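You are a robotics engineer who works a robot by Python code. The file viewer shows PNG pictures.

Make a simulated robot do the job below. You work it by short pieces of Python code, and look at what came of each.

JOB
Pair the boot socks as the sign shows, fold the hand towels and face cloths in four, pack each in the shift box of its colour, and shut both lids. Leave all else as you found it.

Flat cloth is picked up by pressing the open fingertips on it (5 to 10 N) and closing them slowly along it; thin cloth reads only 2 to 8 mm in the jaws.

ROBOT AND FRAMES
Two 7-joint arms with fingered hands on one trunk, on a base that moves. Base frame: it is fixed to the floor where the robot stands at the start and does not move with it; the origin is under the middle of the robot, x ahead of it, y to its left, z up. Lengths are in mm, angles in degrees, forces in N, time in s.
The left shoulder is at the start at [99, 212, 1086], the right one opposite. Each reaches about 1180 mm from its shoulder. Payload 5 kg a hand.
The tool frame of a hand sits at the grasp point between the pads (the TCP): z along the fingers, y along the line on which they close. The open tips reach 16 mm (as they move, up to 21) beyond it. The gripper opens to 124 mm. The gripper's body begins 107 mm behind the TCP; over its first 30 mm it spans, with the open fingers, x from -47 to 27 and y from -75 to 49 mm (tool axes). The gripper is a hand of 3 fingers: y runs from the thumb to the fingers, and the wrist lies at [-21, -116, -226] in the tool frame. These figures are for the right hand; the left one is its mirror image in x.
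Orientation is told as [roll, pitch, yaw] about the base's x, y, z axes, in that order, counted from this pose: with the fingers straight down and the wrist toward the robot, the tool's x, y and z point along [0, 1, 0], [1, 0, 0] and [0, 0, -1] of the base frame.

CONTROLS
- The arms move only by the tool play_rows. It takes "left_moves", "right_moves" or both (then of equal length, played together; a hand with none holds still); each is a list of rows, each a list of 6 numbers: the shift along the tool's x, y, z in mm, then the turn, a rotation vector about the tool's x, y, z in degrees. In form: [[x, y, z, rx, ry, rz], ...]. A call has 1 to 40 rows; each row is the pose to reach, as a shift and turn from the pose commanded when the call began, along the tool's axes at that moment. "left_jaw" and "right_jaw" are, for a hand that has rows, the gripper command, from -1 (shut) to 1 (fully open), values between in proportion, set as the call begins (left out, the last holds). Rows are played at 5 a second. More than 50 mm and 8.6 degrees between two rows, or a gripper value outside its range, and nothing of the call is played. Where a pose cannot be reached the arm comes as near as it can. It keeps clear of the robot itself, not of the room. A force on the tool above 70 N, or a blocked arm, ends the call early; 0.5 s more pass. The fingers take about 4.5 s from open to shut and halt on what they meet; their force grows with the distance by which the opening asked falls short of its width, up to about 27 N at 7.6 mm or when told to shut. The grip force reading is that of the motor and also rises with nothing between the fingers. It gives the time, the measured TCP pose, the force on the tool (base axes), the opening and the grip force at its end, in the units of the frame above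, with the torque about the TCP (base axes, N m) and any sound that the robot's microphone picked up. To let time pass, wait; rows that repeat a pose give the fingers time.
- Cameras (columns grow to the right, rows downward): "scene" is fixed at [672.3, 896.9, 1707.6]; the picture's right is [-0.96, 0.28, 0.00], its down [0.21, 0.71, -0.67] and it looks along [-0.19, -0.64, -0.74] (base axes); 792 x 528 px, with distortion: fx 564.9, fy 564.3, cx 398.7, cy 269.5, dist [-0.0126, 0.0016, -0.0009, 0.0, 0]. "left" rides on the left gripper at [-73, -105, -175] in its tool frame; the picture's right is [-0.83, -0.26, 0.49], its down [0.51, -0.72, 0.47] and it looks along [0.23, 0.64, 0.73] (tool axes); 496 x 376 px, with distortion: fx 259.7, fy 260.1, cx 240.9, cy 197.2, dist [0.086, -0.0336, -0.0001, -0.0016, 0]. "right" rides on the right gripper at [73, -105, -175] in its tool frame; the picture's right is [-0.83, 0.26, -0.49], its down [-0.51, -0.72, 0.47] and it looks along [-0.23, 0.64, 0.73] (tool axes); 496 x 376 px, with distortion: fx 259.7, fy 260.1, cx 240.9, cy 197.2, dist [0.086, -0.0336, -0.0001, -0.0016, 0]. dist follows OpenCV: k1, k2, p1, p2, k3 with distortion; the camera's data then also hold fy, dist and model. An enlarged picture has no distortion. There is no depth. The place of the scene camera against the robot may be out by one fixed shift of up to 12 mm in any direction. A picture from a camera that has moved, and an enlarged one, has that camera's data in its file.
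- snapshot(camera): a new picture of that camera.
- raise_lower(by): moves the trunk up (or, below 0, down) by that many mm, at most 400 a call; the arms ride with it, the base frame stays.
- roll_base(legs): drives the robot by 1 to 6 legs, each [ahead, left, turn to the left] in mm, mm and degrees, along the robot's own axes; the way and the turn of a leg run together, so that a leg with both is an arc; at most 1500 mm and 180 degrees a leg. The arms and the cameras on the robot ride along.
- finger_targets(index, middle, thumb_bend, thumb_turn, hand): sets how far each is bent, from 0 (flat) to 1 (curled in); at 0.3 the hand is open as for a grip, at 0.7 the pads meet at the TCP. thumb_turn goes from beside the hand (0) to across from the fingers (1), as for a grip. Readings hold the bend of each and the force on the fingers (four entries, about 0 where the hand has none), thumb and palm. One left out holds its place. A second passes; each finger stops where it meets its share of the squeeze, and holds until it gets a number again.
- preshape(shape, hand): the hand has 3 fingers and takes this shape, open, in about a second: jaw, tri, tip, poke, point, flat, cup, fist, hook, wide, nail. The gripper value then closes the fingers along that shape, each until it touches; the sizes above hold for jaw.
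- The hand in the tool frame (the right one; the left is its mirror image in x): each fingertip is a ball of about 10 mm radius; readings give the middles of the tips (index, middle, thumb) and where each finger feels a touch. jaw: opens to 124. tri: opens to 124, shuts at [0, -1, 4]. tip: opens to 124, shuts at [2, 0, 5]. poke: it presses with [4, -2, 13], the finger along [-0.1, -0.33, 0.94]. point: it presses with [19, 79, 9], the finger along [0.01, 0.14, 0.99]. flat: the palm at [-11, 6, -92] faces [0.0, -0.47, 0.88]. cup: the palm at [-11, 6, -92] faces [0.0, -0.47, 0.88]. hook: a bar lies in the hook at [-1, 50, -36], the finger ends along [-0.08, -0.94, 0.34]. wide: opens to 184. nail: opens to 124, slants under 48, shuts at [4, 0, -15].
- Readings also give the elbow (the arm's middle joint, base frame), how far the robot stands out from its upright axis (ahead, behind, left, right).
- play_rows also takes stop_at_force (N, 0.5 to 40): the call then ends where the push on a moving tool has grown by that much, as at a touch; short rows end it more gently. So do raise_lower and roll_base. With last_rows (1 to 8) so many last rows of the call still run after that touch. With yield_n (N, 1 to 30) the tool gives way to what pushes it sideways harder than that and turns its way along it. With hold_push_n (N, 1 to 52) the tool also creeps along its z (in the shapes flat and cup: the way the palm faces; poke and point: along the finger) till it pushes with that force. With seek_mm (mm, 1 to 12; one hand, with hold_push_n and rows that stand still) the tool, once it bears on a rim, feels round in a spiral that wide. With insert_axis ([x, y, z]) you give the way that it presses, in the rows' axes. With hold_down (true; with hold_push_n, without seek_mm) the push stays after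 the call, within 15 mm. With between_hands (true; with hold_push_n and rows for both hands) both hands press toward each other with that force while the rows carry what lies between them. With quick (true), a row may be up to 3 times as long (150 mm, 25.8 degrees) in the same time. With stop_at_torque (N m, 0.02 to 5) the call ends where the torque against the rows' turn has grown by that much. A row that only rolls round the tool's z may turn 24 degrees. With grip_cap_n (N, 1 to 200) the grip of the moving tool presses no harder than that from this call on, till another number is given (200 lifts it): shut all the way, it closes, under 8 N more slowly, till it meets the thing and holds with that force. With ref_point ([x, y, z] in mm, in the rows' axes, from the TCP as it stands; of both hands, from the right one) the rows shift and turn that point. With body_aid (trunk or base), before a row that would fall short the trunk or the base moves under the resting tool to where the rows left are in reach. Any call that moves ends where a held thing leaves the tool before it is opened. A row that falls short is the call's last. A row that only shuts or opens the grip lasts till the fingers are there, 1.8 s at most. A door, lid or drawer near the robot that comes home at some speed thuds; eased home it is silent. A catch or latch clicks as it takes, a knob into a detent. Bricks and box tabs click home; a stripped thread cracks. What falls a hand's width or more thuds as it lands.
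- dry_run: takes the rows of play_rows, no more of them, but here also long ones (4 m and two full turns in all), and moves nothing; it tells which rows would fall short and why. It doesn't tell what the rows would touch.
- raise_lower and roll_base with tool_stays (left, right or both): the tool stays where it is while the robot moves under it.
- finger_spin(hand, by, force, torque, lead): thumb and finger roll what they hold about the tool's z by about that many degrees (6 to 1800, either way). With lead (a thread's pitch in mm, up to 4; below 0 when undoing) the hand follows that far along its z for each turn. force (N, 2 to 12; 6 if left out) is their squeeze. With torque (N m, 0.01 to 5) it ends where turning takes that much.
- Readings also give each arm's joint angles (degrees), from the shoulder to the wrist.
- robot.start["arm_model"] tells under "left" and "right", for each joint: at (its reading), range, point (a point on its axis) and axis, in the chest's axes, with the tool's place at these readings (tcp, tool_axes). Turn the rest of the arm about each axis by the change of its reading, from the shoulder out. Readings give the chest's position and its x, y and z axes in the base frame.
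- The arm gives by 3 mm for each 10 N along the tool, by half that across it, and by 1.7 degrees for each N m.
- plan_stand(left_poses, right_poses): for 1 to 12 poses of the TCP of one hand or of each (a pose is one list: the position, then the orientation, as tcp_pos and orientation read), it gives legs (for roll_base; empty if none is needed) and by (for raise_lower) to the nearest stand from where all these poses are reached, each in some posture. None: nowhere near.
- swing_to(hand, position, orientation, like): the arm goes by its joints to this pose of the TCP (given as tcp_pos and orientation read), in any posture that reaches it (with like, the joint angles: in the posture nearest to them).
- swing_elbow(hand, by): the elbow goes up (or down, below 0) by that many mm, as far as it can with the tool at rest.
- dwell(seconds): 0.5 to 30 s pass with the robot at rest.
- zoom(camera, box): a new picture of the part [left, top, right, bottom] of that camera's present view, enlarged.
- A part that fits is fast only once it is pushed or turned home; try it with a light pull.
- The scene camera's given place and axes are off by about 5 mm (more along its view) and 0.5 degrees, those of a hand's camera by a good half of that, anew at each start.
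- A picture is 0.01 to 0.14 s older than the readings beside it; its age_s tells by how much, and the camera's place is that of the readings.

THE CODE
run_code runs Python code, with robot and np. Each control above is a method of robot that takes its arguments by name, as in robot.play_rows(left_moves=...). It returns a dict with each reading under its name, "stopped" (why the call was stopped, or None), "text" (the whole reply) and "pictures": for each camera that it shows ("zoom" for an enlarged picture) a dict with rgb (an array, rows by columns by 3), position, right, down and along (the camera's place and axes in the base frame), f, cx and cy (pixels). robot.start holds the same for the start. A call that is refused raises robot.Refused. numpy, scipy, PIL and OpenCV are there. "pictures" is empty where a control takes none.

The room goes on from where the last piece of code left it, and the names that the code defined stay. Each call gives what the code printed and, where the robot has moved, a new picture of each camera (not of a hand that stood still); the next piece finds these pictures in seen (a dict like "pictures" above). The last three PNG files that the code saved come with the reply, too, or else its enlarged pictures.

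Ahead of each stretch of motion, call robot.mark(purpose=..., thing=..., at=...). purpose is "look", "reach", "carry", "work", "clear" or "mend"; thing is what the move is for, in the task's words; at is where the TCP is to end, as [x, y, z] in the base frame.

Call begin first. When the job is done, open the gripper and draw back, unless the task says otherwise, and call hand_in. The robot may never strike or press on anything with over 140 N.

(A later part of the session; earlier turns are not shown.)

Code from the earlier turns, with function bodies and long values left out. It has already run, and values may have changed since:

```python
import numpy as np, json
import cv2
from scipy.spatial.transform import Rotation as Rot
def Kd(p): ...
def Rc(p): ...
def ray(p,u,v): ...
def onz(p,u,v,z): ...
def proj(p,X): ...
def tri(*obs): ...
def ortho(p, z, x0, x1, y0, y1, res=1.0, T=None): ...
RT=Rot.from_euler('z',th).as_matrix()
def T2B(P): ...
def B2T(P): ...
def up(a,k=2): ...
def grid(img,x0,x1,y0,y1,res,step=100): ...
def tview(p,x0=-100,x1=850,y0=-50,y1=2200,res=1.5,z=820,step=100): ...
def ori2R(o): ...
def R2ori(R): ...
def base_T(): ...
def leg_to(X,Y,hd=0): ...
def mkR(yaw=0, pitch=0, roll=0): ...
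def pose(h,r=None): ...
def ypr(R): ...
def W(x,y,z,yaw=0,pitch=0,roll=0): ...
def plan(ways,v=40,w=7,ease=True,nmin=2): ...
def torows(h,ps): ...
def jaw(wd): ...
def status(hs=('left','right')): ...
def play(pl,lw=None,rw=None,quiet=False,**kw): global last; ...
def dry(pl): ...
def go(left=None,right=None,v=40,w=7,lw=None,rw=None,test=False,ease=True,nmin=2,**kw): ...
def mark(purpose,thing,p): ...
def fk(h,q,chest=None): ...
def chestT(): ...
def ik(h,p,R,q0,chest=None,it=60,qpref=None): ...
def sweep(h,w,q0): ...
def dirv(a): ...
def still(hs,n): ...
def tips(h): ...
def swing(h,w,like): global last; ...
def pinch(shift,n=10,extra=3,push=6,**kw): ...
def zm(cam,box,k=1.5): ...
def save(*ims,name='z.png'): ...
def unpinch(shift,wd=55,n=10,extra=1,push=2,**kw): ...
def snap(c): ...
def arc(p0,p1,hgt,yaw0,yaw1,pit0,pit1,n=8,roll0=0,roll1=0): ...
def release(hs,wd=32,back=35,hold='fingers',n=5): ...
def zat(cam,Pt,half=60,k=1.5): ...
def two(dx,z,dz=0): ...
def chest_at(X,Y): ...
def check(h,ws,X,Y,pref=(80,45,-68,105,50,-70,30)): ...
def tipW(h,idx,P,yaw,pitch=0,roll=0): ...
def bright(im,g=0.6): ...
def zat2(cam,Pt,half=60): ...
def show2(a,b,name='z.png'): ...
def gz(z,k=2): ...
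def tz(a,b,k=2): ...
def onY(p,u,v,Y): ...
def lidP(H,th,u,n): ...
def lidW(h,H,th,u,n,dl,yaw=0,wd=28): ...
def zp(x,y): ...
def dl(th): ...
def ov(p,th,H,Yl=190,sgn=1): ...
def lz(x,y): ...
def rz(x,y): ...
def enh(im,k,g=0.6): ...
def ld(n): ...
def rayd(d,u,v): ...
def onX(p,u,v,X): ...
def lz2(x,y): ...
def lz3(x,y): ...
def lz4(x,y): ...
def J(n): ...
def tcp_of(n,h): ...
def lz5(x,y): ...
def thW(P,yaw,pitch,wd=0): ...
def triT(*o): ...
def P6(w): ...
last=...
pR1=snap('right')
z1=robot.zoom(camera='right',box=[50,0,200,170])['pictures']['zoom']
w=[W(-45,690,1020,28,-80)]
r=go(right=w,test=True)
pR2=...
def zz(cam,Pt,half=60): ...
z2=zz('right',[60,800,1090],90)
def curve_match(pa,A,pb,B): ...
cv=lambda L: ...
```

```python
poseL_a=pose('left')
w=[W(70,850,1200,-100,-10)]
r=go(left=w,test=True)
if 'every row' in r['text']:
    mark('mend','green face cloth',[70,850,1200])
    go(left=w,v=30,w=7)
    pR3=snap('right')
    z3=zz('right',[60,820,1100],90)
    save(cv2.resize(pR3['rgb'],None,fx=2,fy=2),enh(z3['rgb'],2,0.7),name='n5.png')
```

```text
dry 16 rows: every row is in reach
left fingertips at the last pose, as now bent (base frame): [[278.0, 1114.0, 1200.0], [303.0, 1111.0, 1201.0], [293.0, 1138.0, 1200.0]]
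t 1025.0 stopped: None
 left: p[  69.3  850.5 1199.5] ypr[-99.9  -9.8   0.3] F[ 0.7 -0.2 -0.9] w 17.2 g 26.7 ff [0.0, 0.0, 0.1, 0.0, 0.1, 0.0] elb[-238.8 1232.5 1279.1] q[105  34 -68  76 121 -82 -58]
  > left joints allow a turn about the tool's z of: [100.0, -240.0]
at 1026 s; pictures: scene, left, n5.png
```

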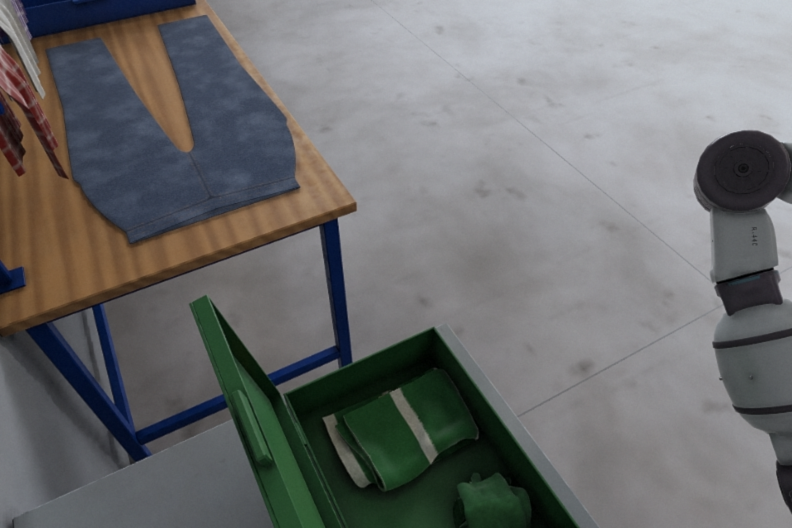

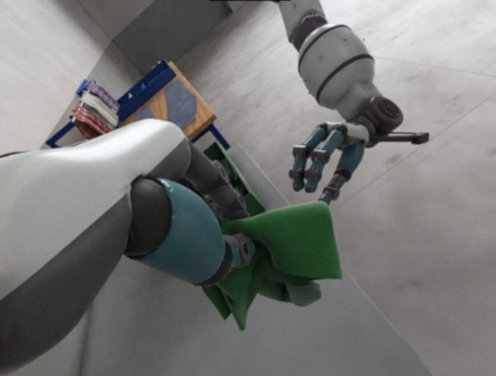

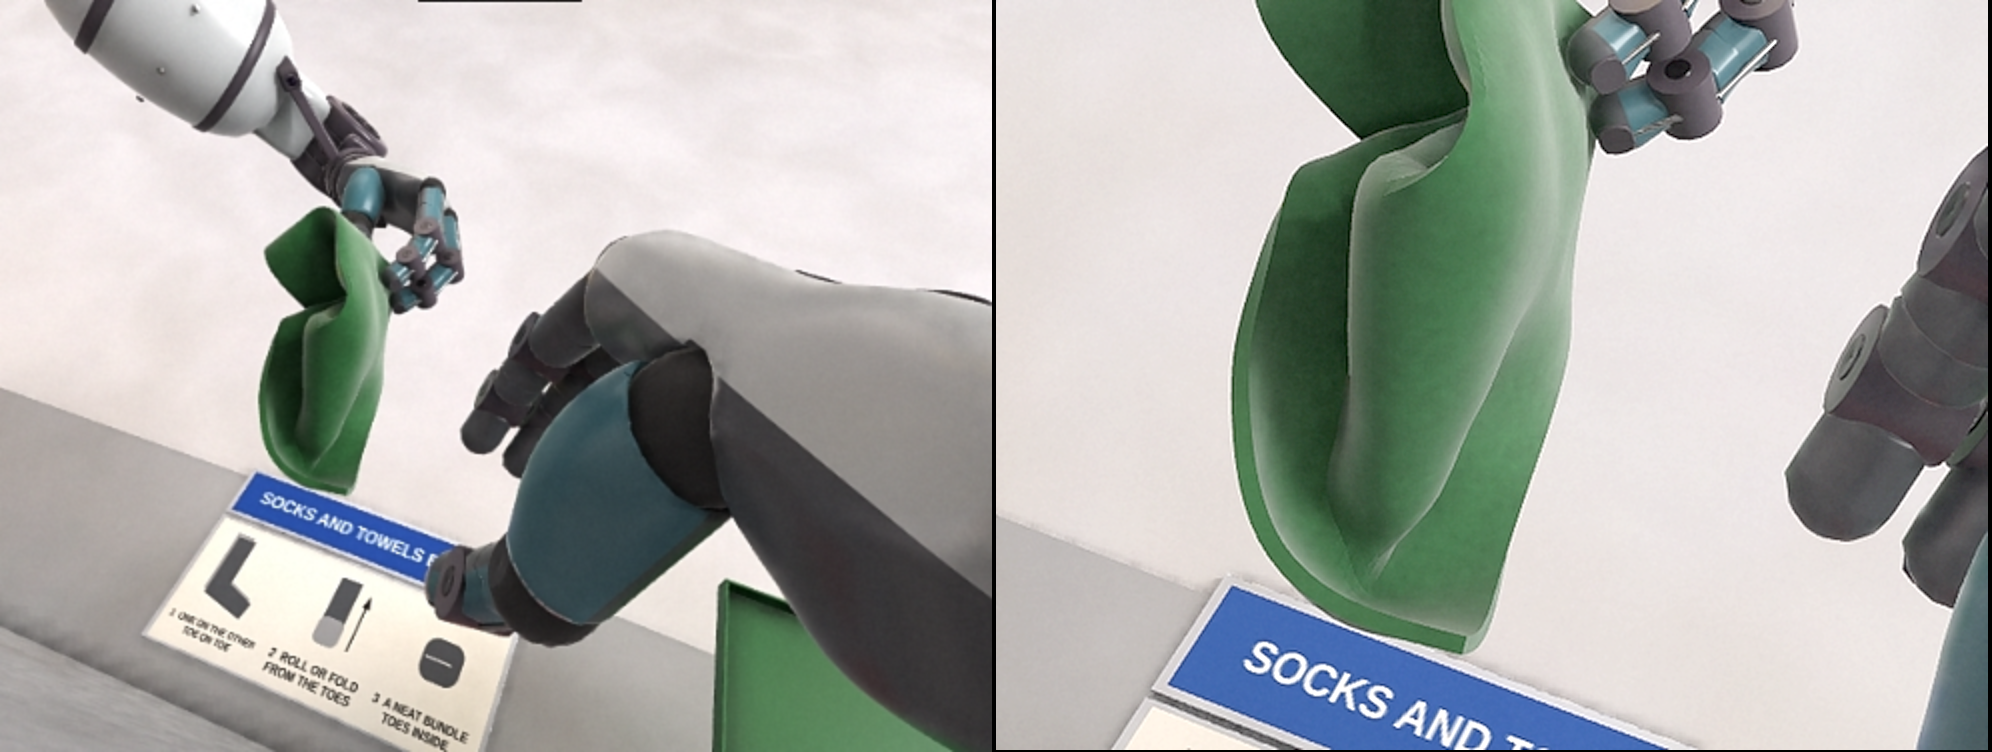

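```python
def moved(p,pa,pb):
    # picture p taken when the holding hand was at pa, as if taken with it at pb
    M=pb[1]@pa[1].T; q=dict(p)
    q['position']=T2B(pb[0]+M@(B2T(p['position'])-pa[0]))
    for k in ('right','down','along'): q[k]=RT@M@RT.T@np.array(p[k])
    return q
poseL_b=pose('left')
z1m=moved(z1,poseL_a,poseL_b); z2m=moved(z2,poseL_a,poseL_b)
print(triT((z3,235,321),(z1m,242,272),(z2m,244,339)))
print(triT((z3,235,321),(z2m,244,339)))
print('near edge')
curve_match(z2m,cv([(1486,678),(1462,658),(1443,625),(1450,575),(1475,490),(1505,410)]),z3,cv([(1466,642),(1400,630),(1335,600),(1280,550),(1245,460),(1240,360),(1265,250)]))
print('other edge')
curve_match(z2m,cv([(1445,662),(1410,640),(1380,615),(1368,585),(1375,550)]),z3,cv([(1470,642),(1490,610),(1505,560),(1525,490),(1545,420),(1565,360)]))
print(B2T(z3['position']))
pL=snap('left'); 
```

```text
(array([  62.9,  791.4, 1038.3]), [2.8, 1.6, 1.7])
(array([  62.3,  790.9, 1037.5]), [2.1, 2.1])
near edge
[245. 339.] [168.6 299.1] (array([  56.8,  821.7, 1032.7]), [0.0, 0.0])
[233. 329.] [170.6 300.5] (array([  64.2,  824.2, 1034.5]), [0.0, 0.0])
[223.5 312.5] [161.9 293.1] (array([  70.7,  833.4, 1038.1]), [0.1, 0.1])
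[227.  287.5] [140.2 270.3] (array([  71.7,  850.4, 1045.4]), [0.1, 0.1])
[239.5 245. ] [125.7 233.1] (array([  72.1,  869. , 1061.1]), [0.1, 0.1])
[254.5 205. ] [122.9 199. ] (array([  72. ,  881.4, 1077.8]), [0.1, 0.1])
other edge
[224.5 331. ] [237.3 320.4] (array([  72.8,  793.6, 1038.9]), [0.0, 0.0])
[207. 320.] [237. 321.] (array([  83.2,  797.6, 1040.7]), [0.9, 0.9])
[192.  307.5] [237. 321.] (array([  92.8,  801.4, 1043.1]), [1.1, 1.1])
[186.  292.5] [238.4 318.8] (array([  99.4,  804.2, 1047.5]), [0.1, 0.1])
[189.5 275. ] [247.3 304.1] (array([ 102.1,  804.8, 1057. ]), [0.1, 0.1])
[-248.   665.5  947.8]
at 1026 s; pictures: none, as the robot has not moved
```

```python
print('cone',triT((z3,(1375-996)/2,590/2),(z2m,(1745-996)/2,452/2),(z1m,(1740-996)/2,432/2)))
G=np.array([79,813,1038.]); Rg=mkR(32,-84,0)
w=[(G-Rg[:,2]*62+[0,0,-6],Rg)]
r=go(right=w+[(G,Rg)],test=True)
if 'every row' in r['text']:
    mark('reach','green face cloth',G)
    go(right=w,v=25,rw=36)
    pR4=snap('right')
    z4=zz('right',[62,791,1050],70)
    save(cv2.resize(pR4['rgb'],None,fx=2,fy=2),enh(z4['rgb'],2,0.7),name='n6.png')
```

```text
cone (array([  27.8,  835. , 1085. ]), [59.2, 26.7, 32.6])
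dry 6 rows: every row is in reach
right fingertips at the last pose, as now bent (base frame): [[304.0, 1115.0, 1070.0], [320.0, 1099.0, 1070.0], [305.0, 1104.0, 1006.0]]
t 1027.3 stopped: None
 right: p[  27.   780.3 1039.2] ypr[ 29.9 -84.    2. ] F[ 0.4  0.2 -0.5] w 36.3 g 0.0 ff [0.1, 0.0, 0.0, 0.1, 0.1, 0.1] elb[-283.7  278.5 1178. ] q[  93   41 -115  107  -77  -74  141]
  > right joints allow a turn about the tool's z of: [210.0, -120.0]
at 1028 s; pictures: scene, right, n6.png
```

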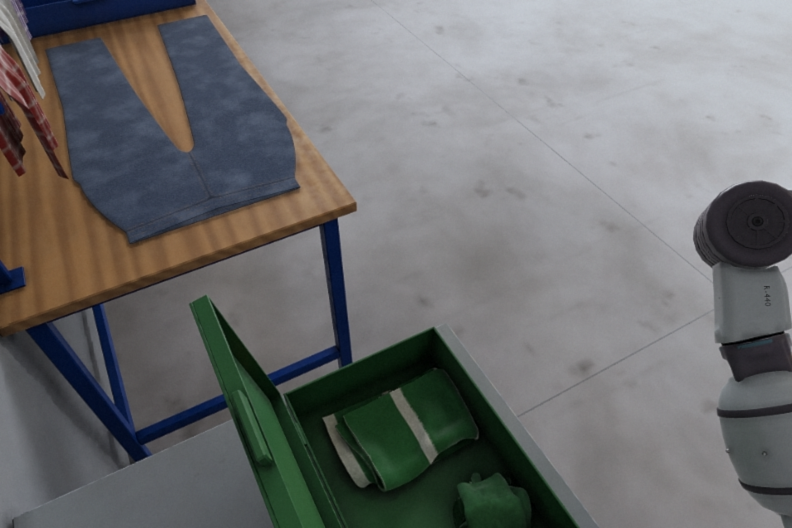

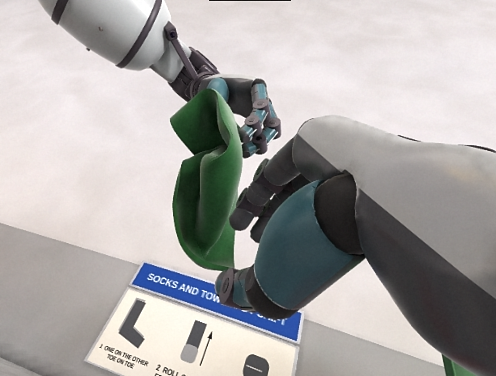

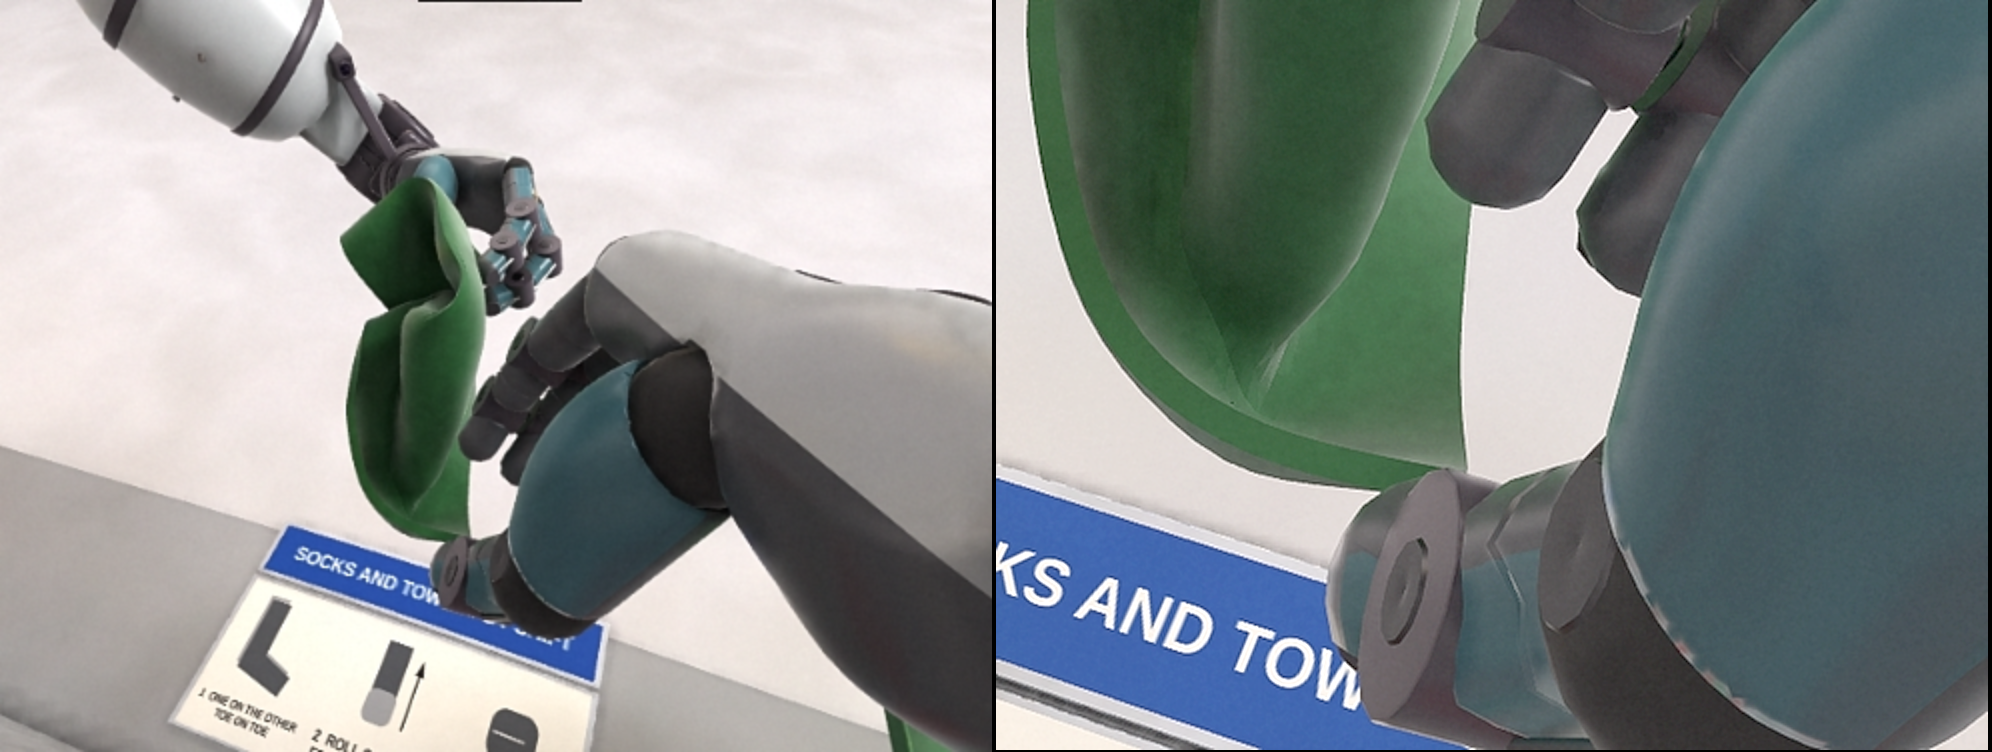

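```python
print('corner',triT((z4,235,240),(z3,235,321),(z2m,244,339)))
print('cone',triT((z3,(1375-996)/2,590/2),(z4,(1255-996)/2,400/2)))
print(B2T(z4['position']))
im=enh(z4['rgb'],2,0.7).copy()
for P,c in [([62,791,1038],(255,0,0)),([79,813,1038],(255,255,0)),([64,824,1034],(0,0,255)),([83,797,1041],(0,255,255)),([99,804,1047],(0,255,255)),([90,820,1066],(255,0,255))]:
    q=proj(z4,T2B(P))[0]*2; cv2.circle(im,(int(q[0]),int(q[1])),5,c,-1)
pL=snap('left'); zl=zz('left',[62,791,1050],70)
save(im,enh(zl['rgb'],2,0.7),name='n7.png')
```

```text
corner (array([  62.5,  790.4, 1037. ]), [1.2, 1.6, 2.7])
cone (array([  86.7,  828.4, 1046.7]), [0.1, 0.1])
[-169.4  745.4  954.1]
at 1028 s; pictures: n7.png
```

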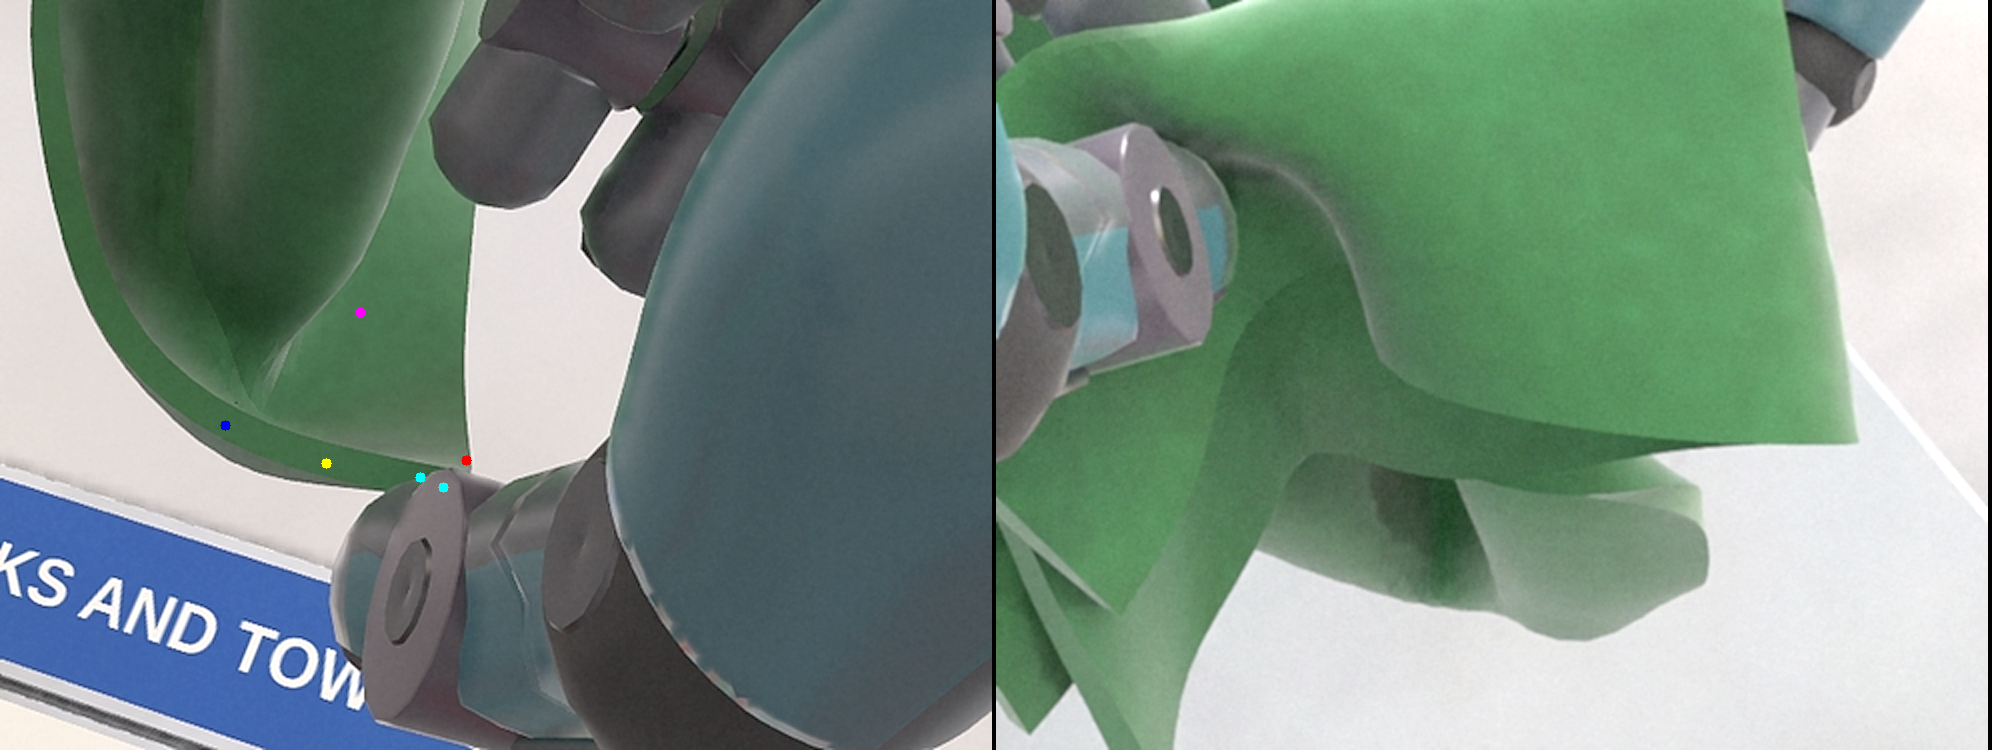

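```python
c4=lambda L:[(u/2,v/2) for u,v in L]
print('edge2'); curve_match(z2m,cv([(1445,658),(1410,636),(1384,612),(1372,585),(1378,550)]),z4,c4([(472,470),(466,410),(462,350),(466,280),(474,205),(480,100)]))
print('edge1'); curve_match(z2m,cv([(1486,678),(1462,658),(1443,625),(1450,575),(1475,490),(1505,410)]),z4,c4([(470,484),(380,472),(300,450),(220,420),(150,370),(90,290),(55,180),(45,50)]))
print('cone right silhouette'); curve_match(z4,c4([(310,318),(362,258),(400,160),(425,90)]),z3,cv([(1375,590),(1400,545),(1440,495),(1475,420),(1510,340),(1545,260)]))
```

```text
edge2
[224.5 329. ] [236. 235.] (array([  73.5,  792. , 1040.7]), [0.5, 0.5])
[207. 318.] [236. 235.] (array([  84.2,  793.8, 1043.3]), [1.6, 1.6])
[194. 306.] [236. 235.] (array([  93.3,  795.5, 1046.4]), [1.8, 1.8])
[188.  292.5] [236. 235.] (array([  99.9,  797.1, 1050.2]), [0.4, 0.4])
[191. 275.] [233.7 212.2] (array([ 102.5,  800.7, 1058.4]), [0.0, 0.0])
edge1
[245. 339.] [106.4 207.4] (array([  56.5,  823.7, 1032.3]), [0.0, 0.0])
[233. 329.] [112.8 211. ] (array([  64.2,  824.2, 1034.4]), [0.0, 0.0])
[223.5 312.5] [ 96.7 200.5] (array([  70.9,  832.1, 1038.3]), [0.0, 0.0])
[227.  287.5] [ 58.4 162.9] (array([  72.1,  847.9, 1046.1]), [0.0, 0.0])
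[239.5 245. ] [ 31.1 101.4] (array([  72.8,  865.1, 1062.5]), [0.0, 0.0])
[254.5 205. ] [24.2 47.4] (array([  73.1,  876.3, 1079.8]), [0.0, 0.0])
cone right silhouette
[155. 159.] [202.7 271.6] (array([  72.6,  821.7, 1055.6]), [0.0, 0.0])
[181. 129.] [215.1 256.1] (array([  59.5,  813.9, 1060.6]), [0.1, 0.1])
[200.  80.] [231.7 226.8] (array([  61.3,  815. , 1078.1]), [0.1, 0.1])
[212.5  45. ] [240.7 207.2] (array([  57. ,  814.2, 1087.9]), [0.1, 0.1])
at 1028 s; pictures: none, as the robot has not moved
```

```python
w=[W(55,779,1035,44,-85),W(82,807,1037,45,-85)]
r=go(right=w,test=True)
if 'every row' in r['text']:
    go(right=w,v=14,w=4,rw=28)
    pR5=snap('right')
    z5=zz('right',[75,805,1045],60)
    save(enh(z5['rgb'],2,0.7),name='n8.png')
```

```text
dry 5 rows: every row is in reach
right fingertips at the last pose, as now bent (base frame): [[305.0, 1109.0, 1065.0], [324.0, 1097.0, 1065.0], [308.0, 1099.0, 1008.0]]
t 1029.4 stopped: None
 right: p[  82.1  807.5 1037.8] ypr[ 49.4 -85.5  -3.9] F[ 0.1  0.5 -0.1] w 28.1 g 0.1 ff [0.0, 0.1, 0.0, 0.1, 0.0, 0.1] elb[-254.5  313.2 1192.1] q[  96   36 -116   92  -88  -68  163]
  > right joints allow a turn about the tool's z of: [230.0, -210.0]
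at 1030 s; pictures: scene, right, n8.png
```

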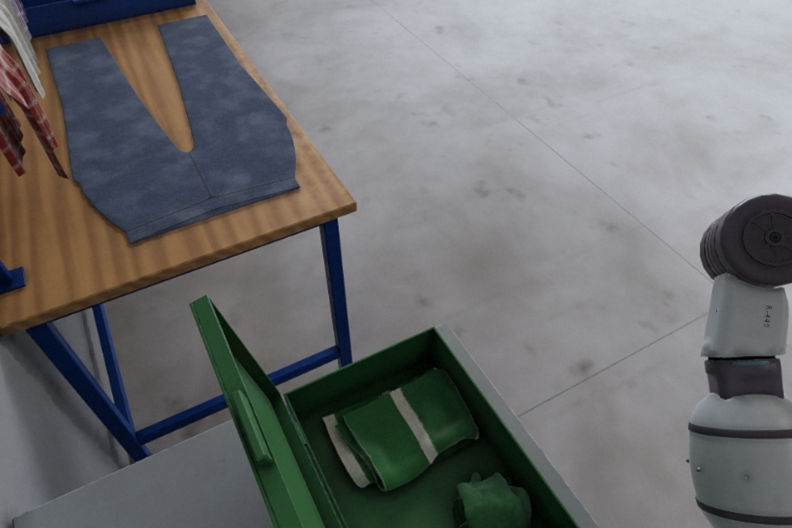

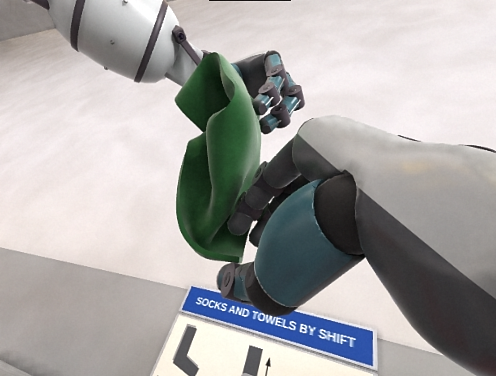

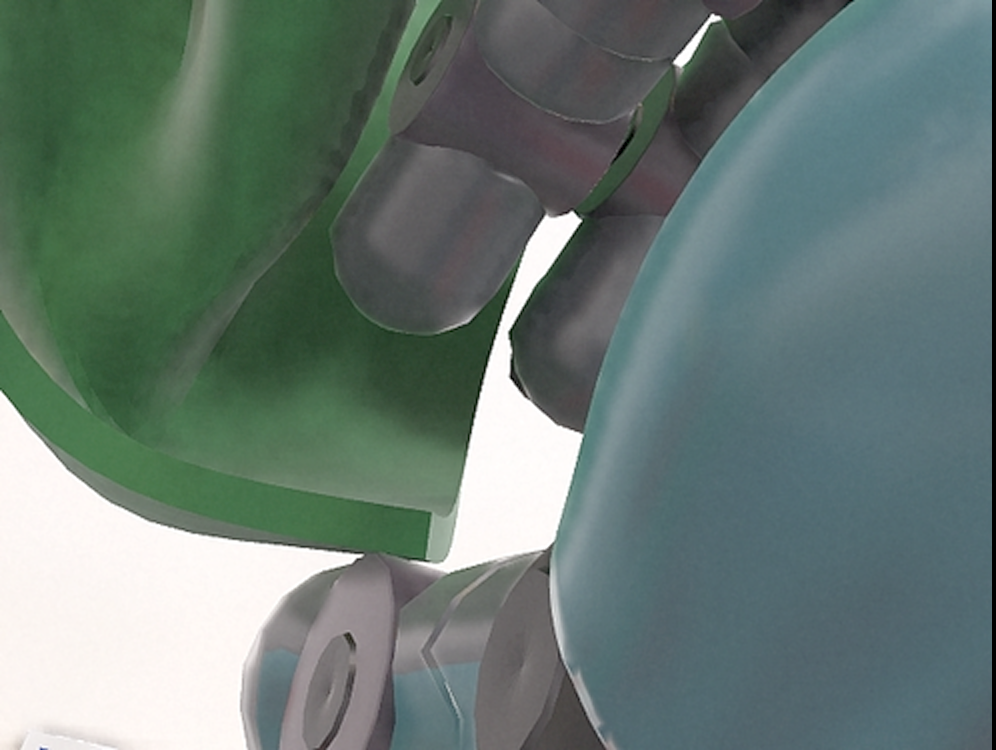

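```python
print(triT((z5,220,268),(z4,235,240),(z2m,244,339)))
print(proj(z5,T2B([62.5,790.5,1037]))*2, proj(z5,T2B([100,797,1050]))*2, proj(z5,T2B([64,824,1034]))*2,proj(z5,T2B([86.7,828.4,1046.7]))*2)
print(tips('right'))
for t in tips('right'): print(proj(z5,T2B(t))*2)
```

```text
(array([  62.8,  795.8, 1032.4]), [10.8, 7.0, 6.2])
[[587.6 399.7]] [[638.3 473.3]] [[247.8 387.2]] [[323.9 393.3]]
[[  80.5  818.6 1060. ]
 [  97.5  801.6 1061.5]
 [  83.   808.2 1014.2]]
[[431.9 267.2]]
[[620.3 362.1]]
[[388.5 702.2]]
at 1030 s; pictures: none, as the robot has not moved
```

```python
print('345',triT((z5,220,268),(z4,235,240),(z3,235,321)))
print('45',triT((z5,220,268),(z4,235,240)))
print('34',triT((z3,235,321),(z4,235,240)))
print('35',triT((z3,235,321),(z5,220,268)))
print('cone',triT((z3,(1375-996)/2,590/2),(z4,(1255-996)/2,400/2),(z5,70,218)))
for z in (z3,z4,z5): print(B2T(z['position']))
pL5=snap('left'); zl5=zz('left',[62,791,1080],110)
save(enh(zl5['rgb'],2,0.7),enh(zl['rgb'],1,0.7),name='n9.png')
```

```text
345 (array([  66.7,  794.8, 1032.6]), [11.0, 6.3, 4.8])
45 (array([  43.1,  788.8, 1021.1]), [8.2, 8.2])
34 (array([  59. ,  789.1, 1034.5]), [0.1, 0.1])
35 (array([ 132.9,  824.7, 1054.6]), [5.7, 5.7])
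cone (array([  58.2,  820.9, 1033. ]), [8.2, 3.9, 11.8])
[-248.   665.5  947.8]
[-169.4  745.4  954.1]
[-98.4 728.8 947.7]
at 1030 s; pictures: n9.png
```

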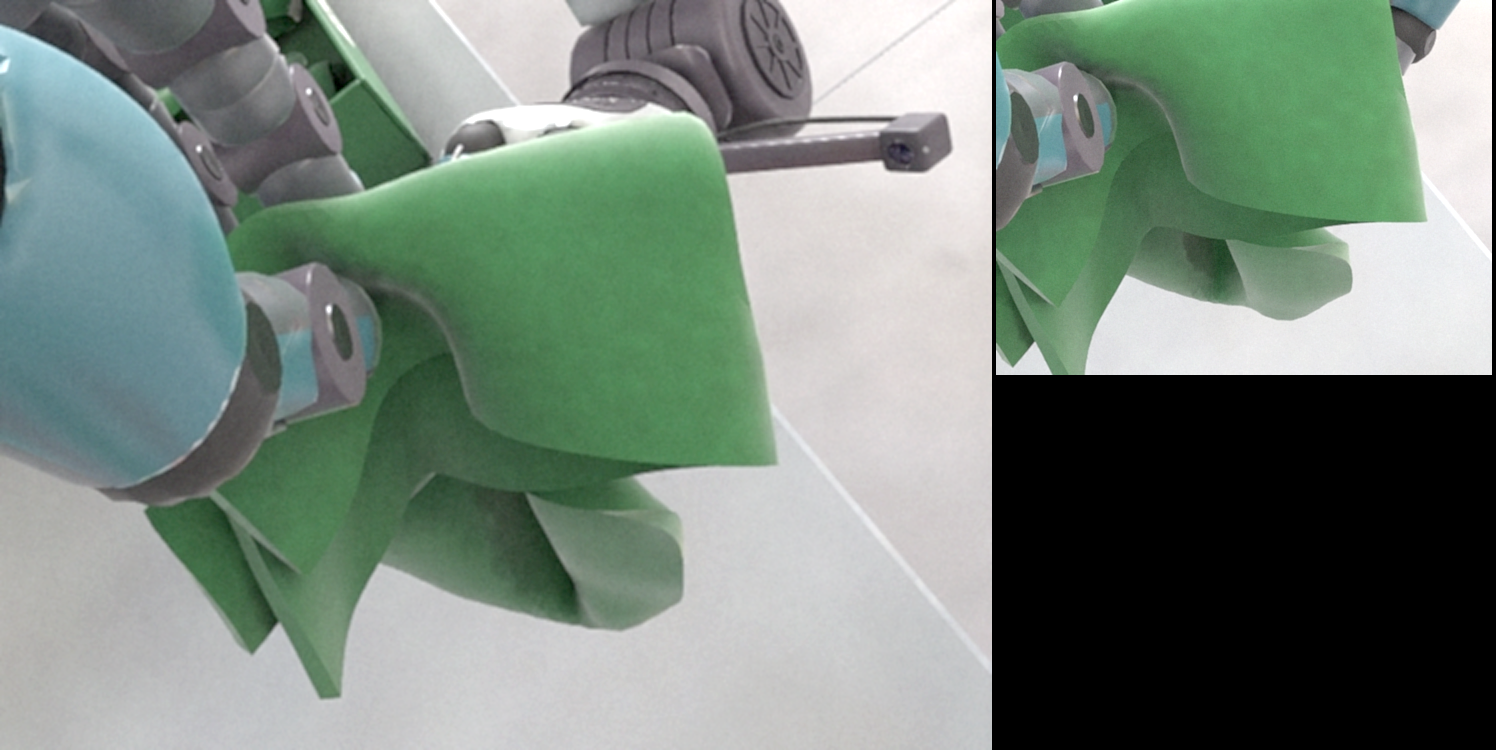

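```python
p,R=pose('right')
def raytool(z,u,v,ds,h='right'):
    p,R=pose(h); o,r_=ray(z,u,v); o=B2T(o); r_=RT.T@r_
    for d in ds: print(d,(o+r_*d).round(1),(R.T@(o+r_*d-p)).round(1))
print(z5['f'],z4['f'],z3['f'])
print('corner'); raytool(z5,220,268,[175,185,195,205,215])
print('cone tip'); raytool(z5,70,218,[215,225,235,245,255])
print('edge2 pt'); raytool(z5,248,170,[200,215,230,245,260])
zc=zz('right',[66,800,1025],25)
save(enh(zc['rgb'],2,0.7),name='n10.png'); print(zc['f'])
```

```text
1078.2 925.5 719.6
corner
175 [  49.1  793.8 1015.7] [ 14.  -24.5 -31.1]
185 [  57.6  797.5 1019.6] [ 10.6 -20.  -22.8]
195 [  66.   801.2 1023.5] [  7.2 -15.5 -14.6]
205 [  74.4  804.9 1027.4] [  3.7 -10.9  -6.4]
215 [  82.9  808.7 1031.3] [ 0.3 -6.4  1.9]
cone tip
215 [  69.   835.9 1029.7] [29.4 -7.1 11.6]
225 [  76.7  840.9 1033.5] [27.3 -2.6 20.3]
235 [  84.5  845.9 1037.3] [25.2  1.9 29. ]
245 [  92.3  850.9 1041.1] [23.2  6.4 37.7]
255 [ 100.1  855.9 1045. ] [21.1 10.9 46.4]
edge2 pt
200 [  62.7  800.8 1041.9] [  9.2   2.7 -18.7]
215 [  74.7  806.2 1048.9] [ 4.3 10.6 -6.9]
230 [  86.8  811.6 1056. ] [-0.6 18.6  4.8]
245 [  98.9  817.  1063.1] [-5.4 26.6 16.5]
260 [ 111.   822.4 1070.1] [-10.3  34.6  28.3]
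2584.0
at 1030 s; pictures: n10.png
```

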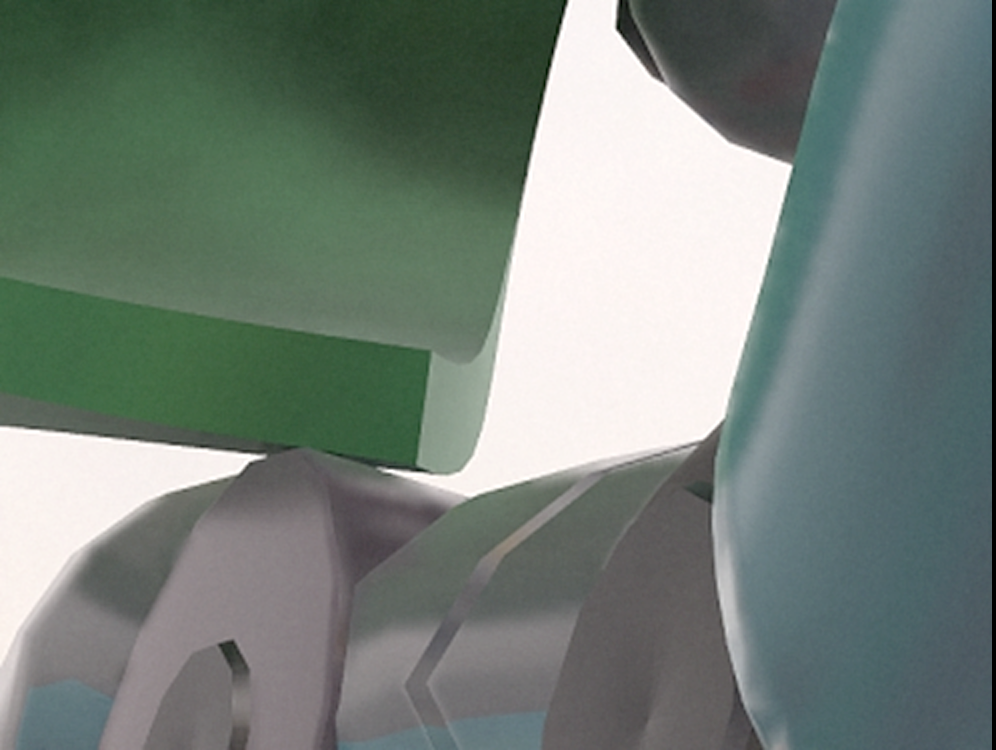

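```python
p,R=pose('right'); ti=np.array(last['right_fingertips'])[0]; Pi=p+R@ti
R2=mkR(45,-85,0)@Rot.from_rotvec([-20,0,0],degrees=True).as_matrix()
print(R2[:,2],R2[:,1])
if R2[2,2]<0: R2=mkR(45,-85,0)@Rot.from_rotvec([20,0,0],degrees=True).as_matrix()
print(R2[:,2],R2[:,1])
up=np.array([0,0,50.])
wr=[(Pi+up+[0,2,-2]-R2@ti,R2)]; wl=[W(70,850,1250,-100,-10)]
print(wr[0][0], 'wrist',wr[0][0]+R2@[-21,-116,-226])
r=go(left=wl,right=wr,v=12,w=4,test=True)
```

```text
[0.7 0.7 0.3] [-0.2 -0.2  1. ]
[0.7 0.7 0.3] [-0.2 -0.2  1. ]
[  87.5  815.1 1084.8] wrist [-30.8 667.1 914.2]
dry 7 rows: every row is in reach
left fingertips at the last pose, as now bent (base frame): [[280.0, 1111.0, 1251.0], [304.0, 1113.0, 1251.0], [284.0, 1137.0, 1251.0]]
right fingertips at the last pose, as now bent (base frame): [[304.0, 1111.0, 1108.0], [324.0, 1098.0, 1109.0], [316.0, 1115.0, 1062.0]]
at 1030 s; pictures: scene
```

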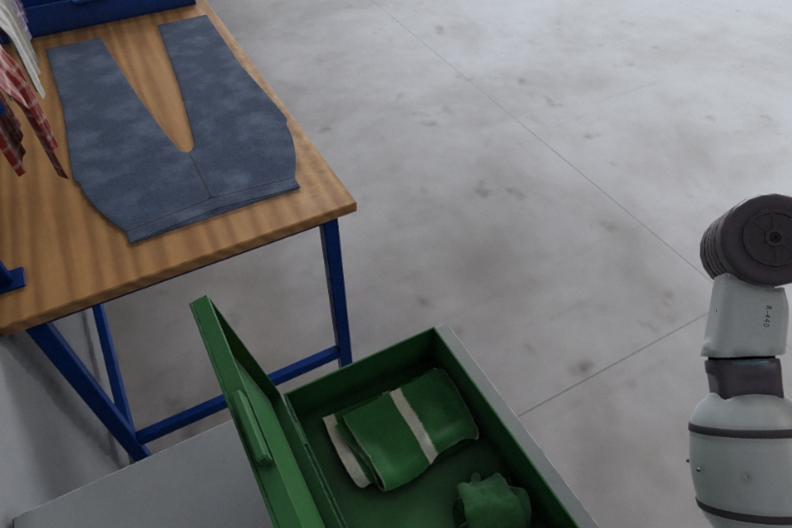

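```python
go(left=wl,right=wr,v=12,w=4)
z6=zz('right',pose('right')[0],60)
save(enh(z6['rgb'],2,0.7),name='n11.png')
```

```text
t 1032.1 stopped: None
 left: p[  70.4  850.  1249.8] ypr[-99.8 -10.   -0.2] F[ 0.8  0.  -1.1] w 17.2 g 27.0 ff [0.0, 0.0, 0.1, 0.0, 0.0, 0.0] elb[-233.3 1225.  1306. ] q[108  33 -68  73 122 -85 -56]
 right: p[  87.1  815.1 1084.3] ypr[-135.2  -75.1 -179.7] F[-0.3  0.3 -0.2] w 28.1 g 0.1 ff [0.1, 0.0, 0.1, 0.0, 0.0, 0.0] elb[-240.2  359.3 1155.9] q[  92   30 -112   83  -95  -85  166]
  > left joints allow a turn about the tool's z of: [100.0, -250.0]
  > right joints allow a turn about the tool's z of: [10.0, -190.0]
at 1032 s; pictures: scene, right, left, n11.png
```

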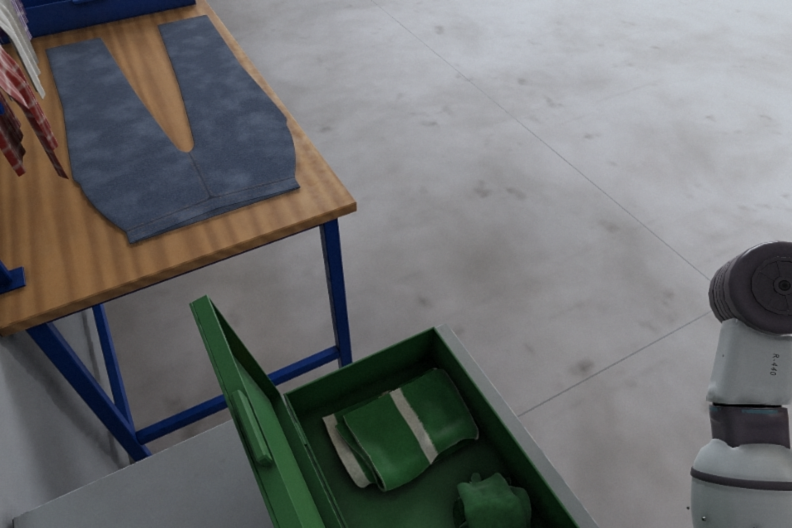

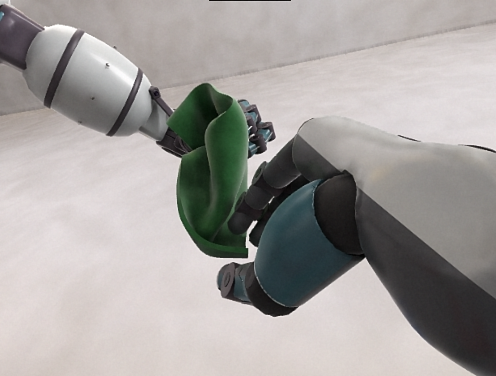

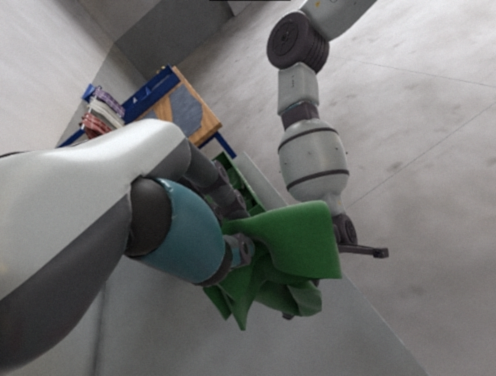

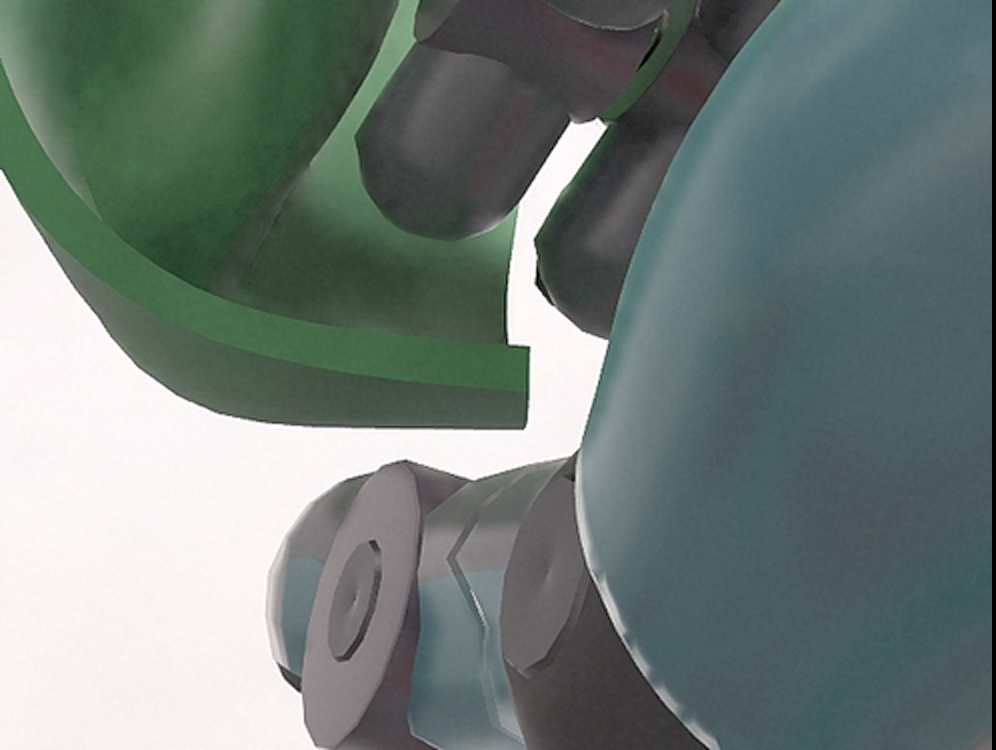

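```python
z5m=dict(z5); z5m['position']=np.array(z5['position'])+[0,0,50]
C,e=triT((z5m,220,268),(z6,264,184)); p,R=pose('right'); print(C,e,R.T@(C-p))
raytool(z6,264,184,[175,185,195,205])
d=R@np.array([4,5,1.])
pl={'right':[(p+d*min(1,(i+1)/5),R) for i in range(9)]}
play(pl,rw=0)
z7=zz('right',pose('right')[0],60)
save(enh(z7['rgb'],2,0.7),name='n12.png')
```

```text
[  84.6  810.4 1082.5] [0.9, 0.9] [-1.6 -0.4 -5.4]
175 [  58.1  803.4 1057.7] [ 12.3 -18.3 -34.6]
185 [  65.2  805.5 1064.4] [  8.8 -13.5 -26.6]
195 [  72.2  807.6 1071.2] [  5.2  -8.6 -18.6]
205 [  79.3  809.7 1078. ] [  1.7  -3.7 -10.6]
t 1034.6 stopped: None
 right: p[  84.6  818.  1089.2] ypr[-135.3  -75.1 -179.7] F[ 0.3  0.  -0.5] w 0.0 g 27.1 ff [0.1, 0.0, 0.0, 0.0, 0.0, 0.0] elb[-239.4  358.1 1156.8] q[  92   30 -112   84  -95  -85  166]
  > left_mean force: [0.79, -0.23, -0.94]
  > right_mean force: [0.03, 0.1, -0.31]
  > right joints allow a turn about the tool's z of: [10.0, -190.0]
at 1035 s; pictures: scene, right, n12.png
```

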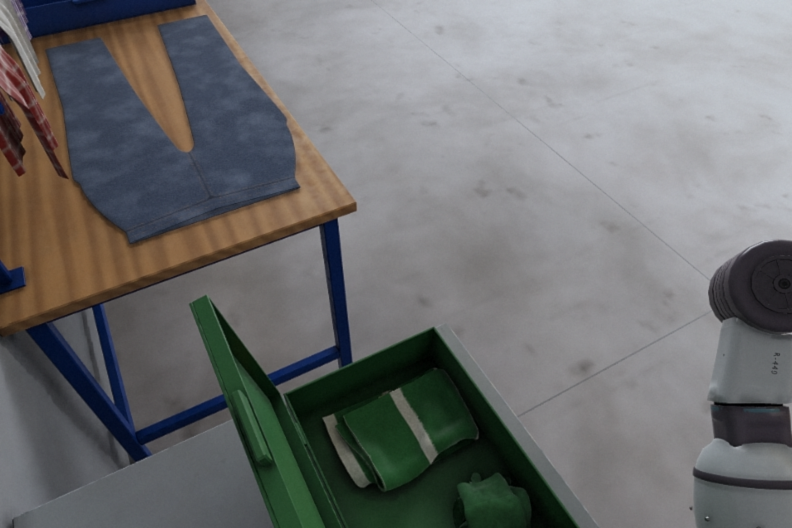

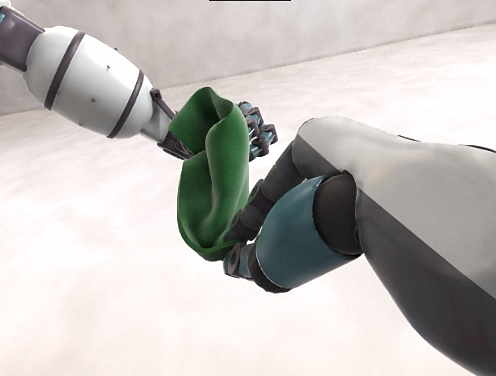

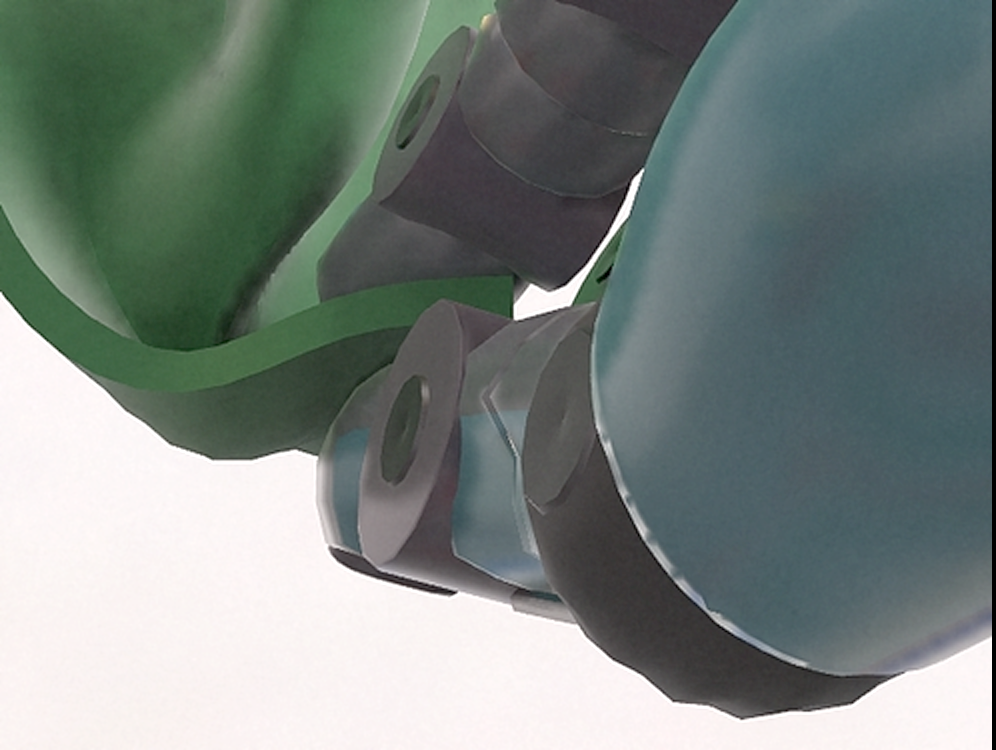

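```python
wr=[W(76,748,1120,35,-75),W(70,708,1185,15,-42),W(70,692,1230,0,-15)]
wl=[W(70,850,1235,-98,-10),W(70,850,1200,-92,-10),W(70,850,1170,-85,-12)]
r=go(left=wl,right=wr,v=25,test=True)
if 'every row' in r['text']:
    mark('mend','green face cloth',[70,692,1230])
    go(left=wl,right=wr,v=25)
```

```text
dry 16 rows: every row is in reach
left fingertips at the last pose, as now bent (base frame): [[286.0, 1110.0, 1172.0], [310.0, 1119.0, 1172.0], [285.0, 1136.0, 1171.0]]
right fingertips at the last pose, as now bent (base frame): [[328.0, 992.0, 1226.0], [320.0, 967.0, 1228.0], [313.0, 981.0, 1224.0]]
t 1038.6 stopped: None
 left: p[  69.9  849.  1170.9] ypr[-85.4 -11.8   0.1] F[ 0.4 -1.5 -0.1] w 17.2 g 26.7 ff [0.1, 0.0, 0.0, 0.1, 0.0, 0.1] elb[-264.5 1270.  1261. ] q[102  40 -69  84 115 -69 -46]
 right: p[  69.6  691.3 1230. ] ypr[ -0.3 -14.8   0.2] F[-0.3  0.8 -1.2] w 0.0 g 27.2 ff [0.0, 0.0, 0.1, 0.0, 0.0, 0.0] elb[-313.4  296.4 1523.9] q[ 146   38 -120  113   59  -61   88]
  > left joints allow a turn about the tool's z of: [130.0, -210.0]
  > right joints allow a turn about the tool's z of: [110.0, -230.0]
at 1039 s; pictures: scene, right, left
```

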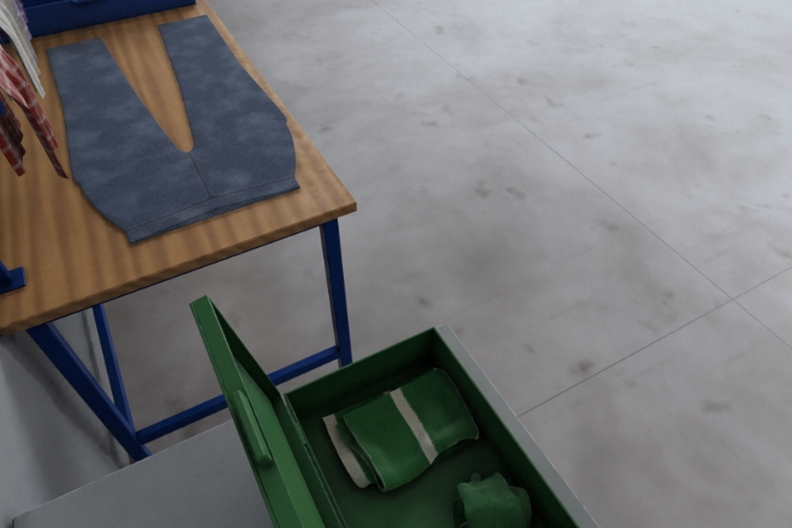

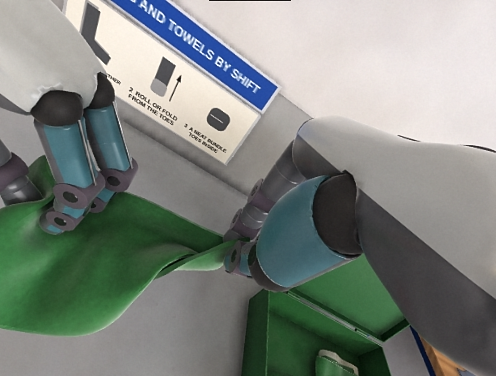

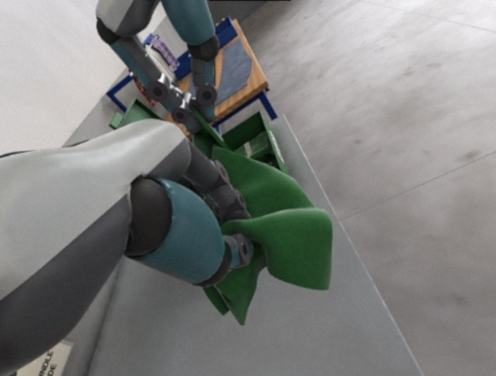

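```python
p,R=pose('left')
pl={'left':[(p+np.array([0,-12,-18])*min(1,(i+1)/3)+np.array([0,22,6])*max(0,(i-2)/4),R) for i in range(7)]}
play(pl,lw=62)
if last['stopped']: play(still(['left'],4),lw=62)
```

```text
t 1040.8 stopped: None
 left: p[  69.8  859.8 1157.7] ypr[-85.2 -11.8   0.1] F[ 0.5 -0.3 -0.7] w 61.7 g 0.1 ff [0.0, 0.0, 0.0, 0.0, 0.0, 0.0] elb[-270.1 1276.3 1256. ] q[101  40 -69  84 116 -68 -47]
  > left joints allow a turn about the tool's z of: [130.0, -210.0]
at 1041 s; pictures: scene, left
```

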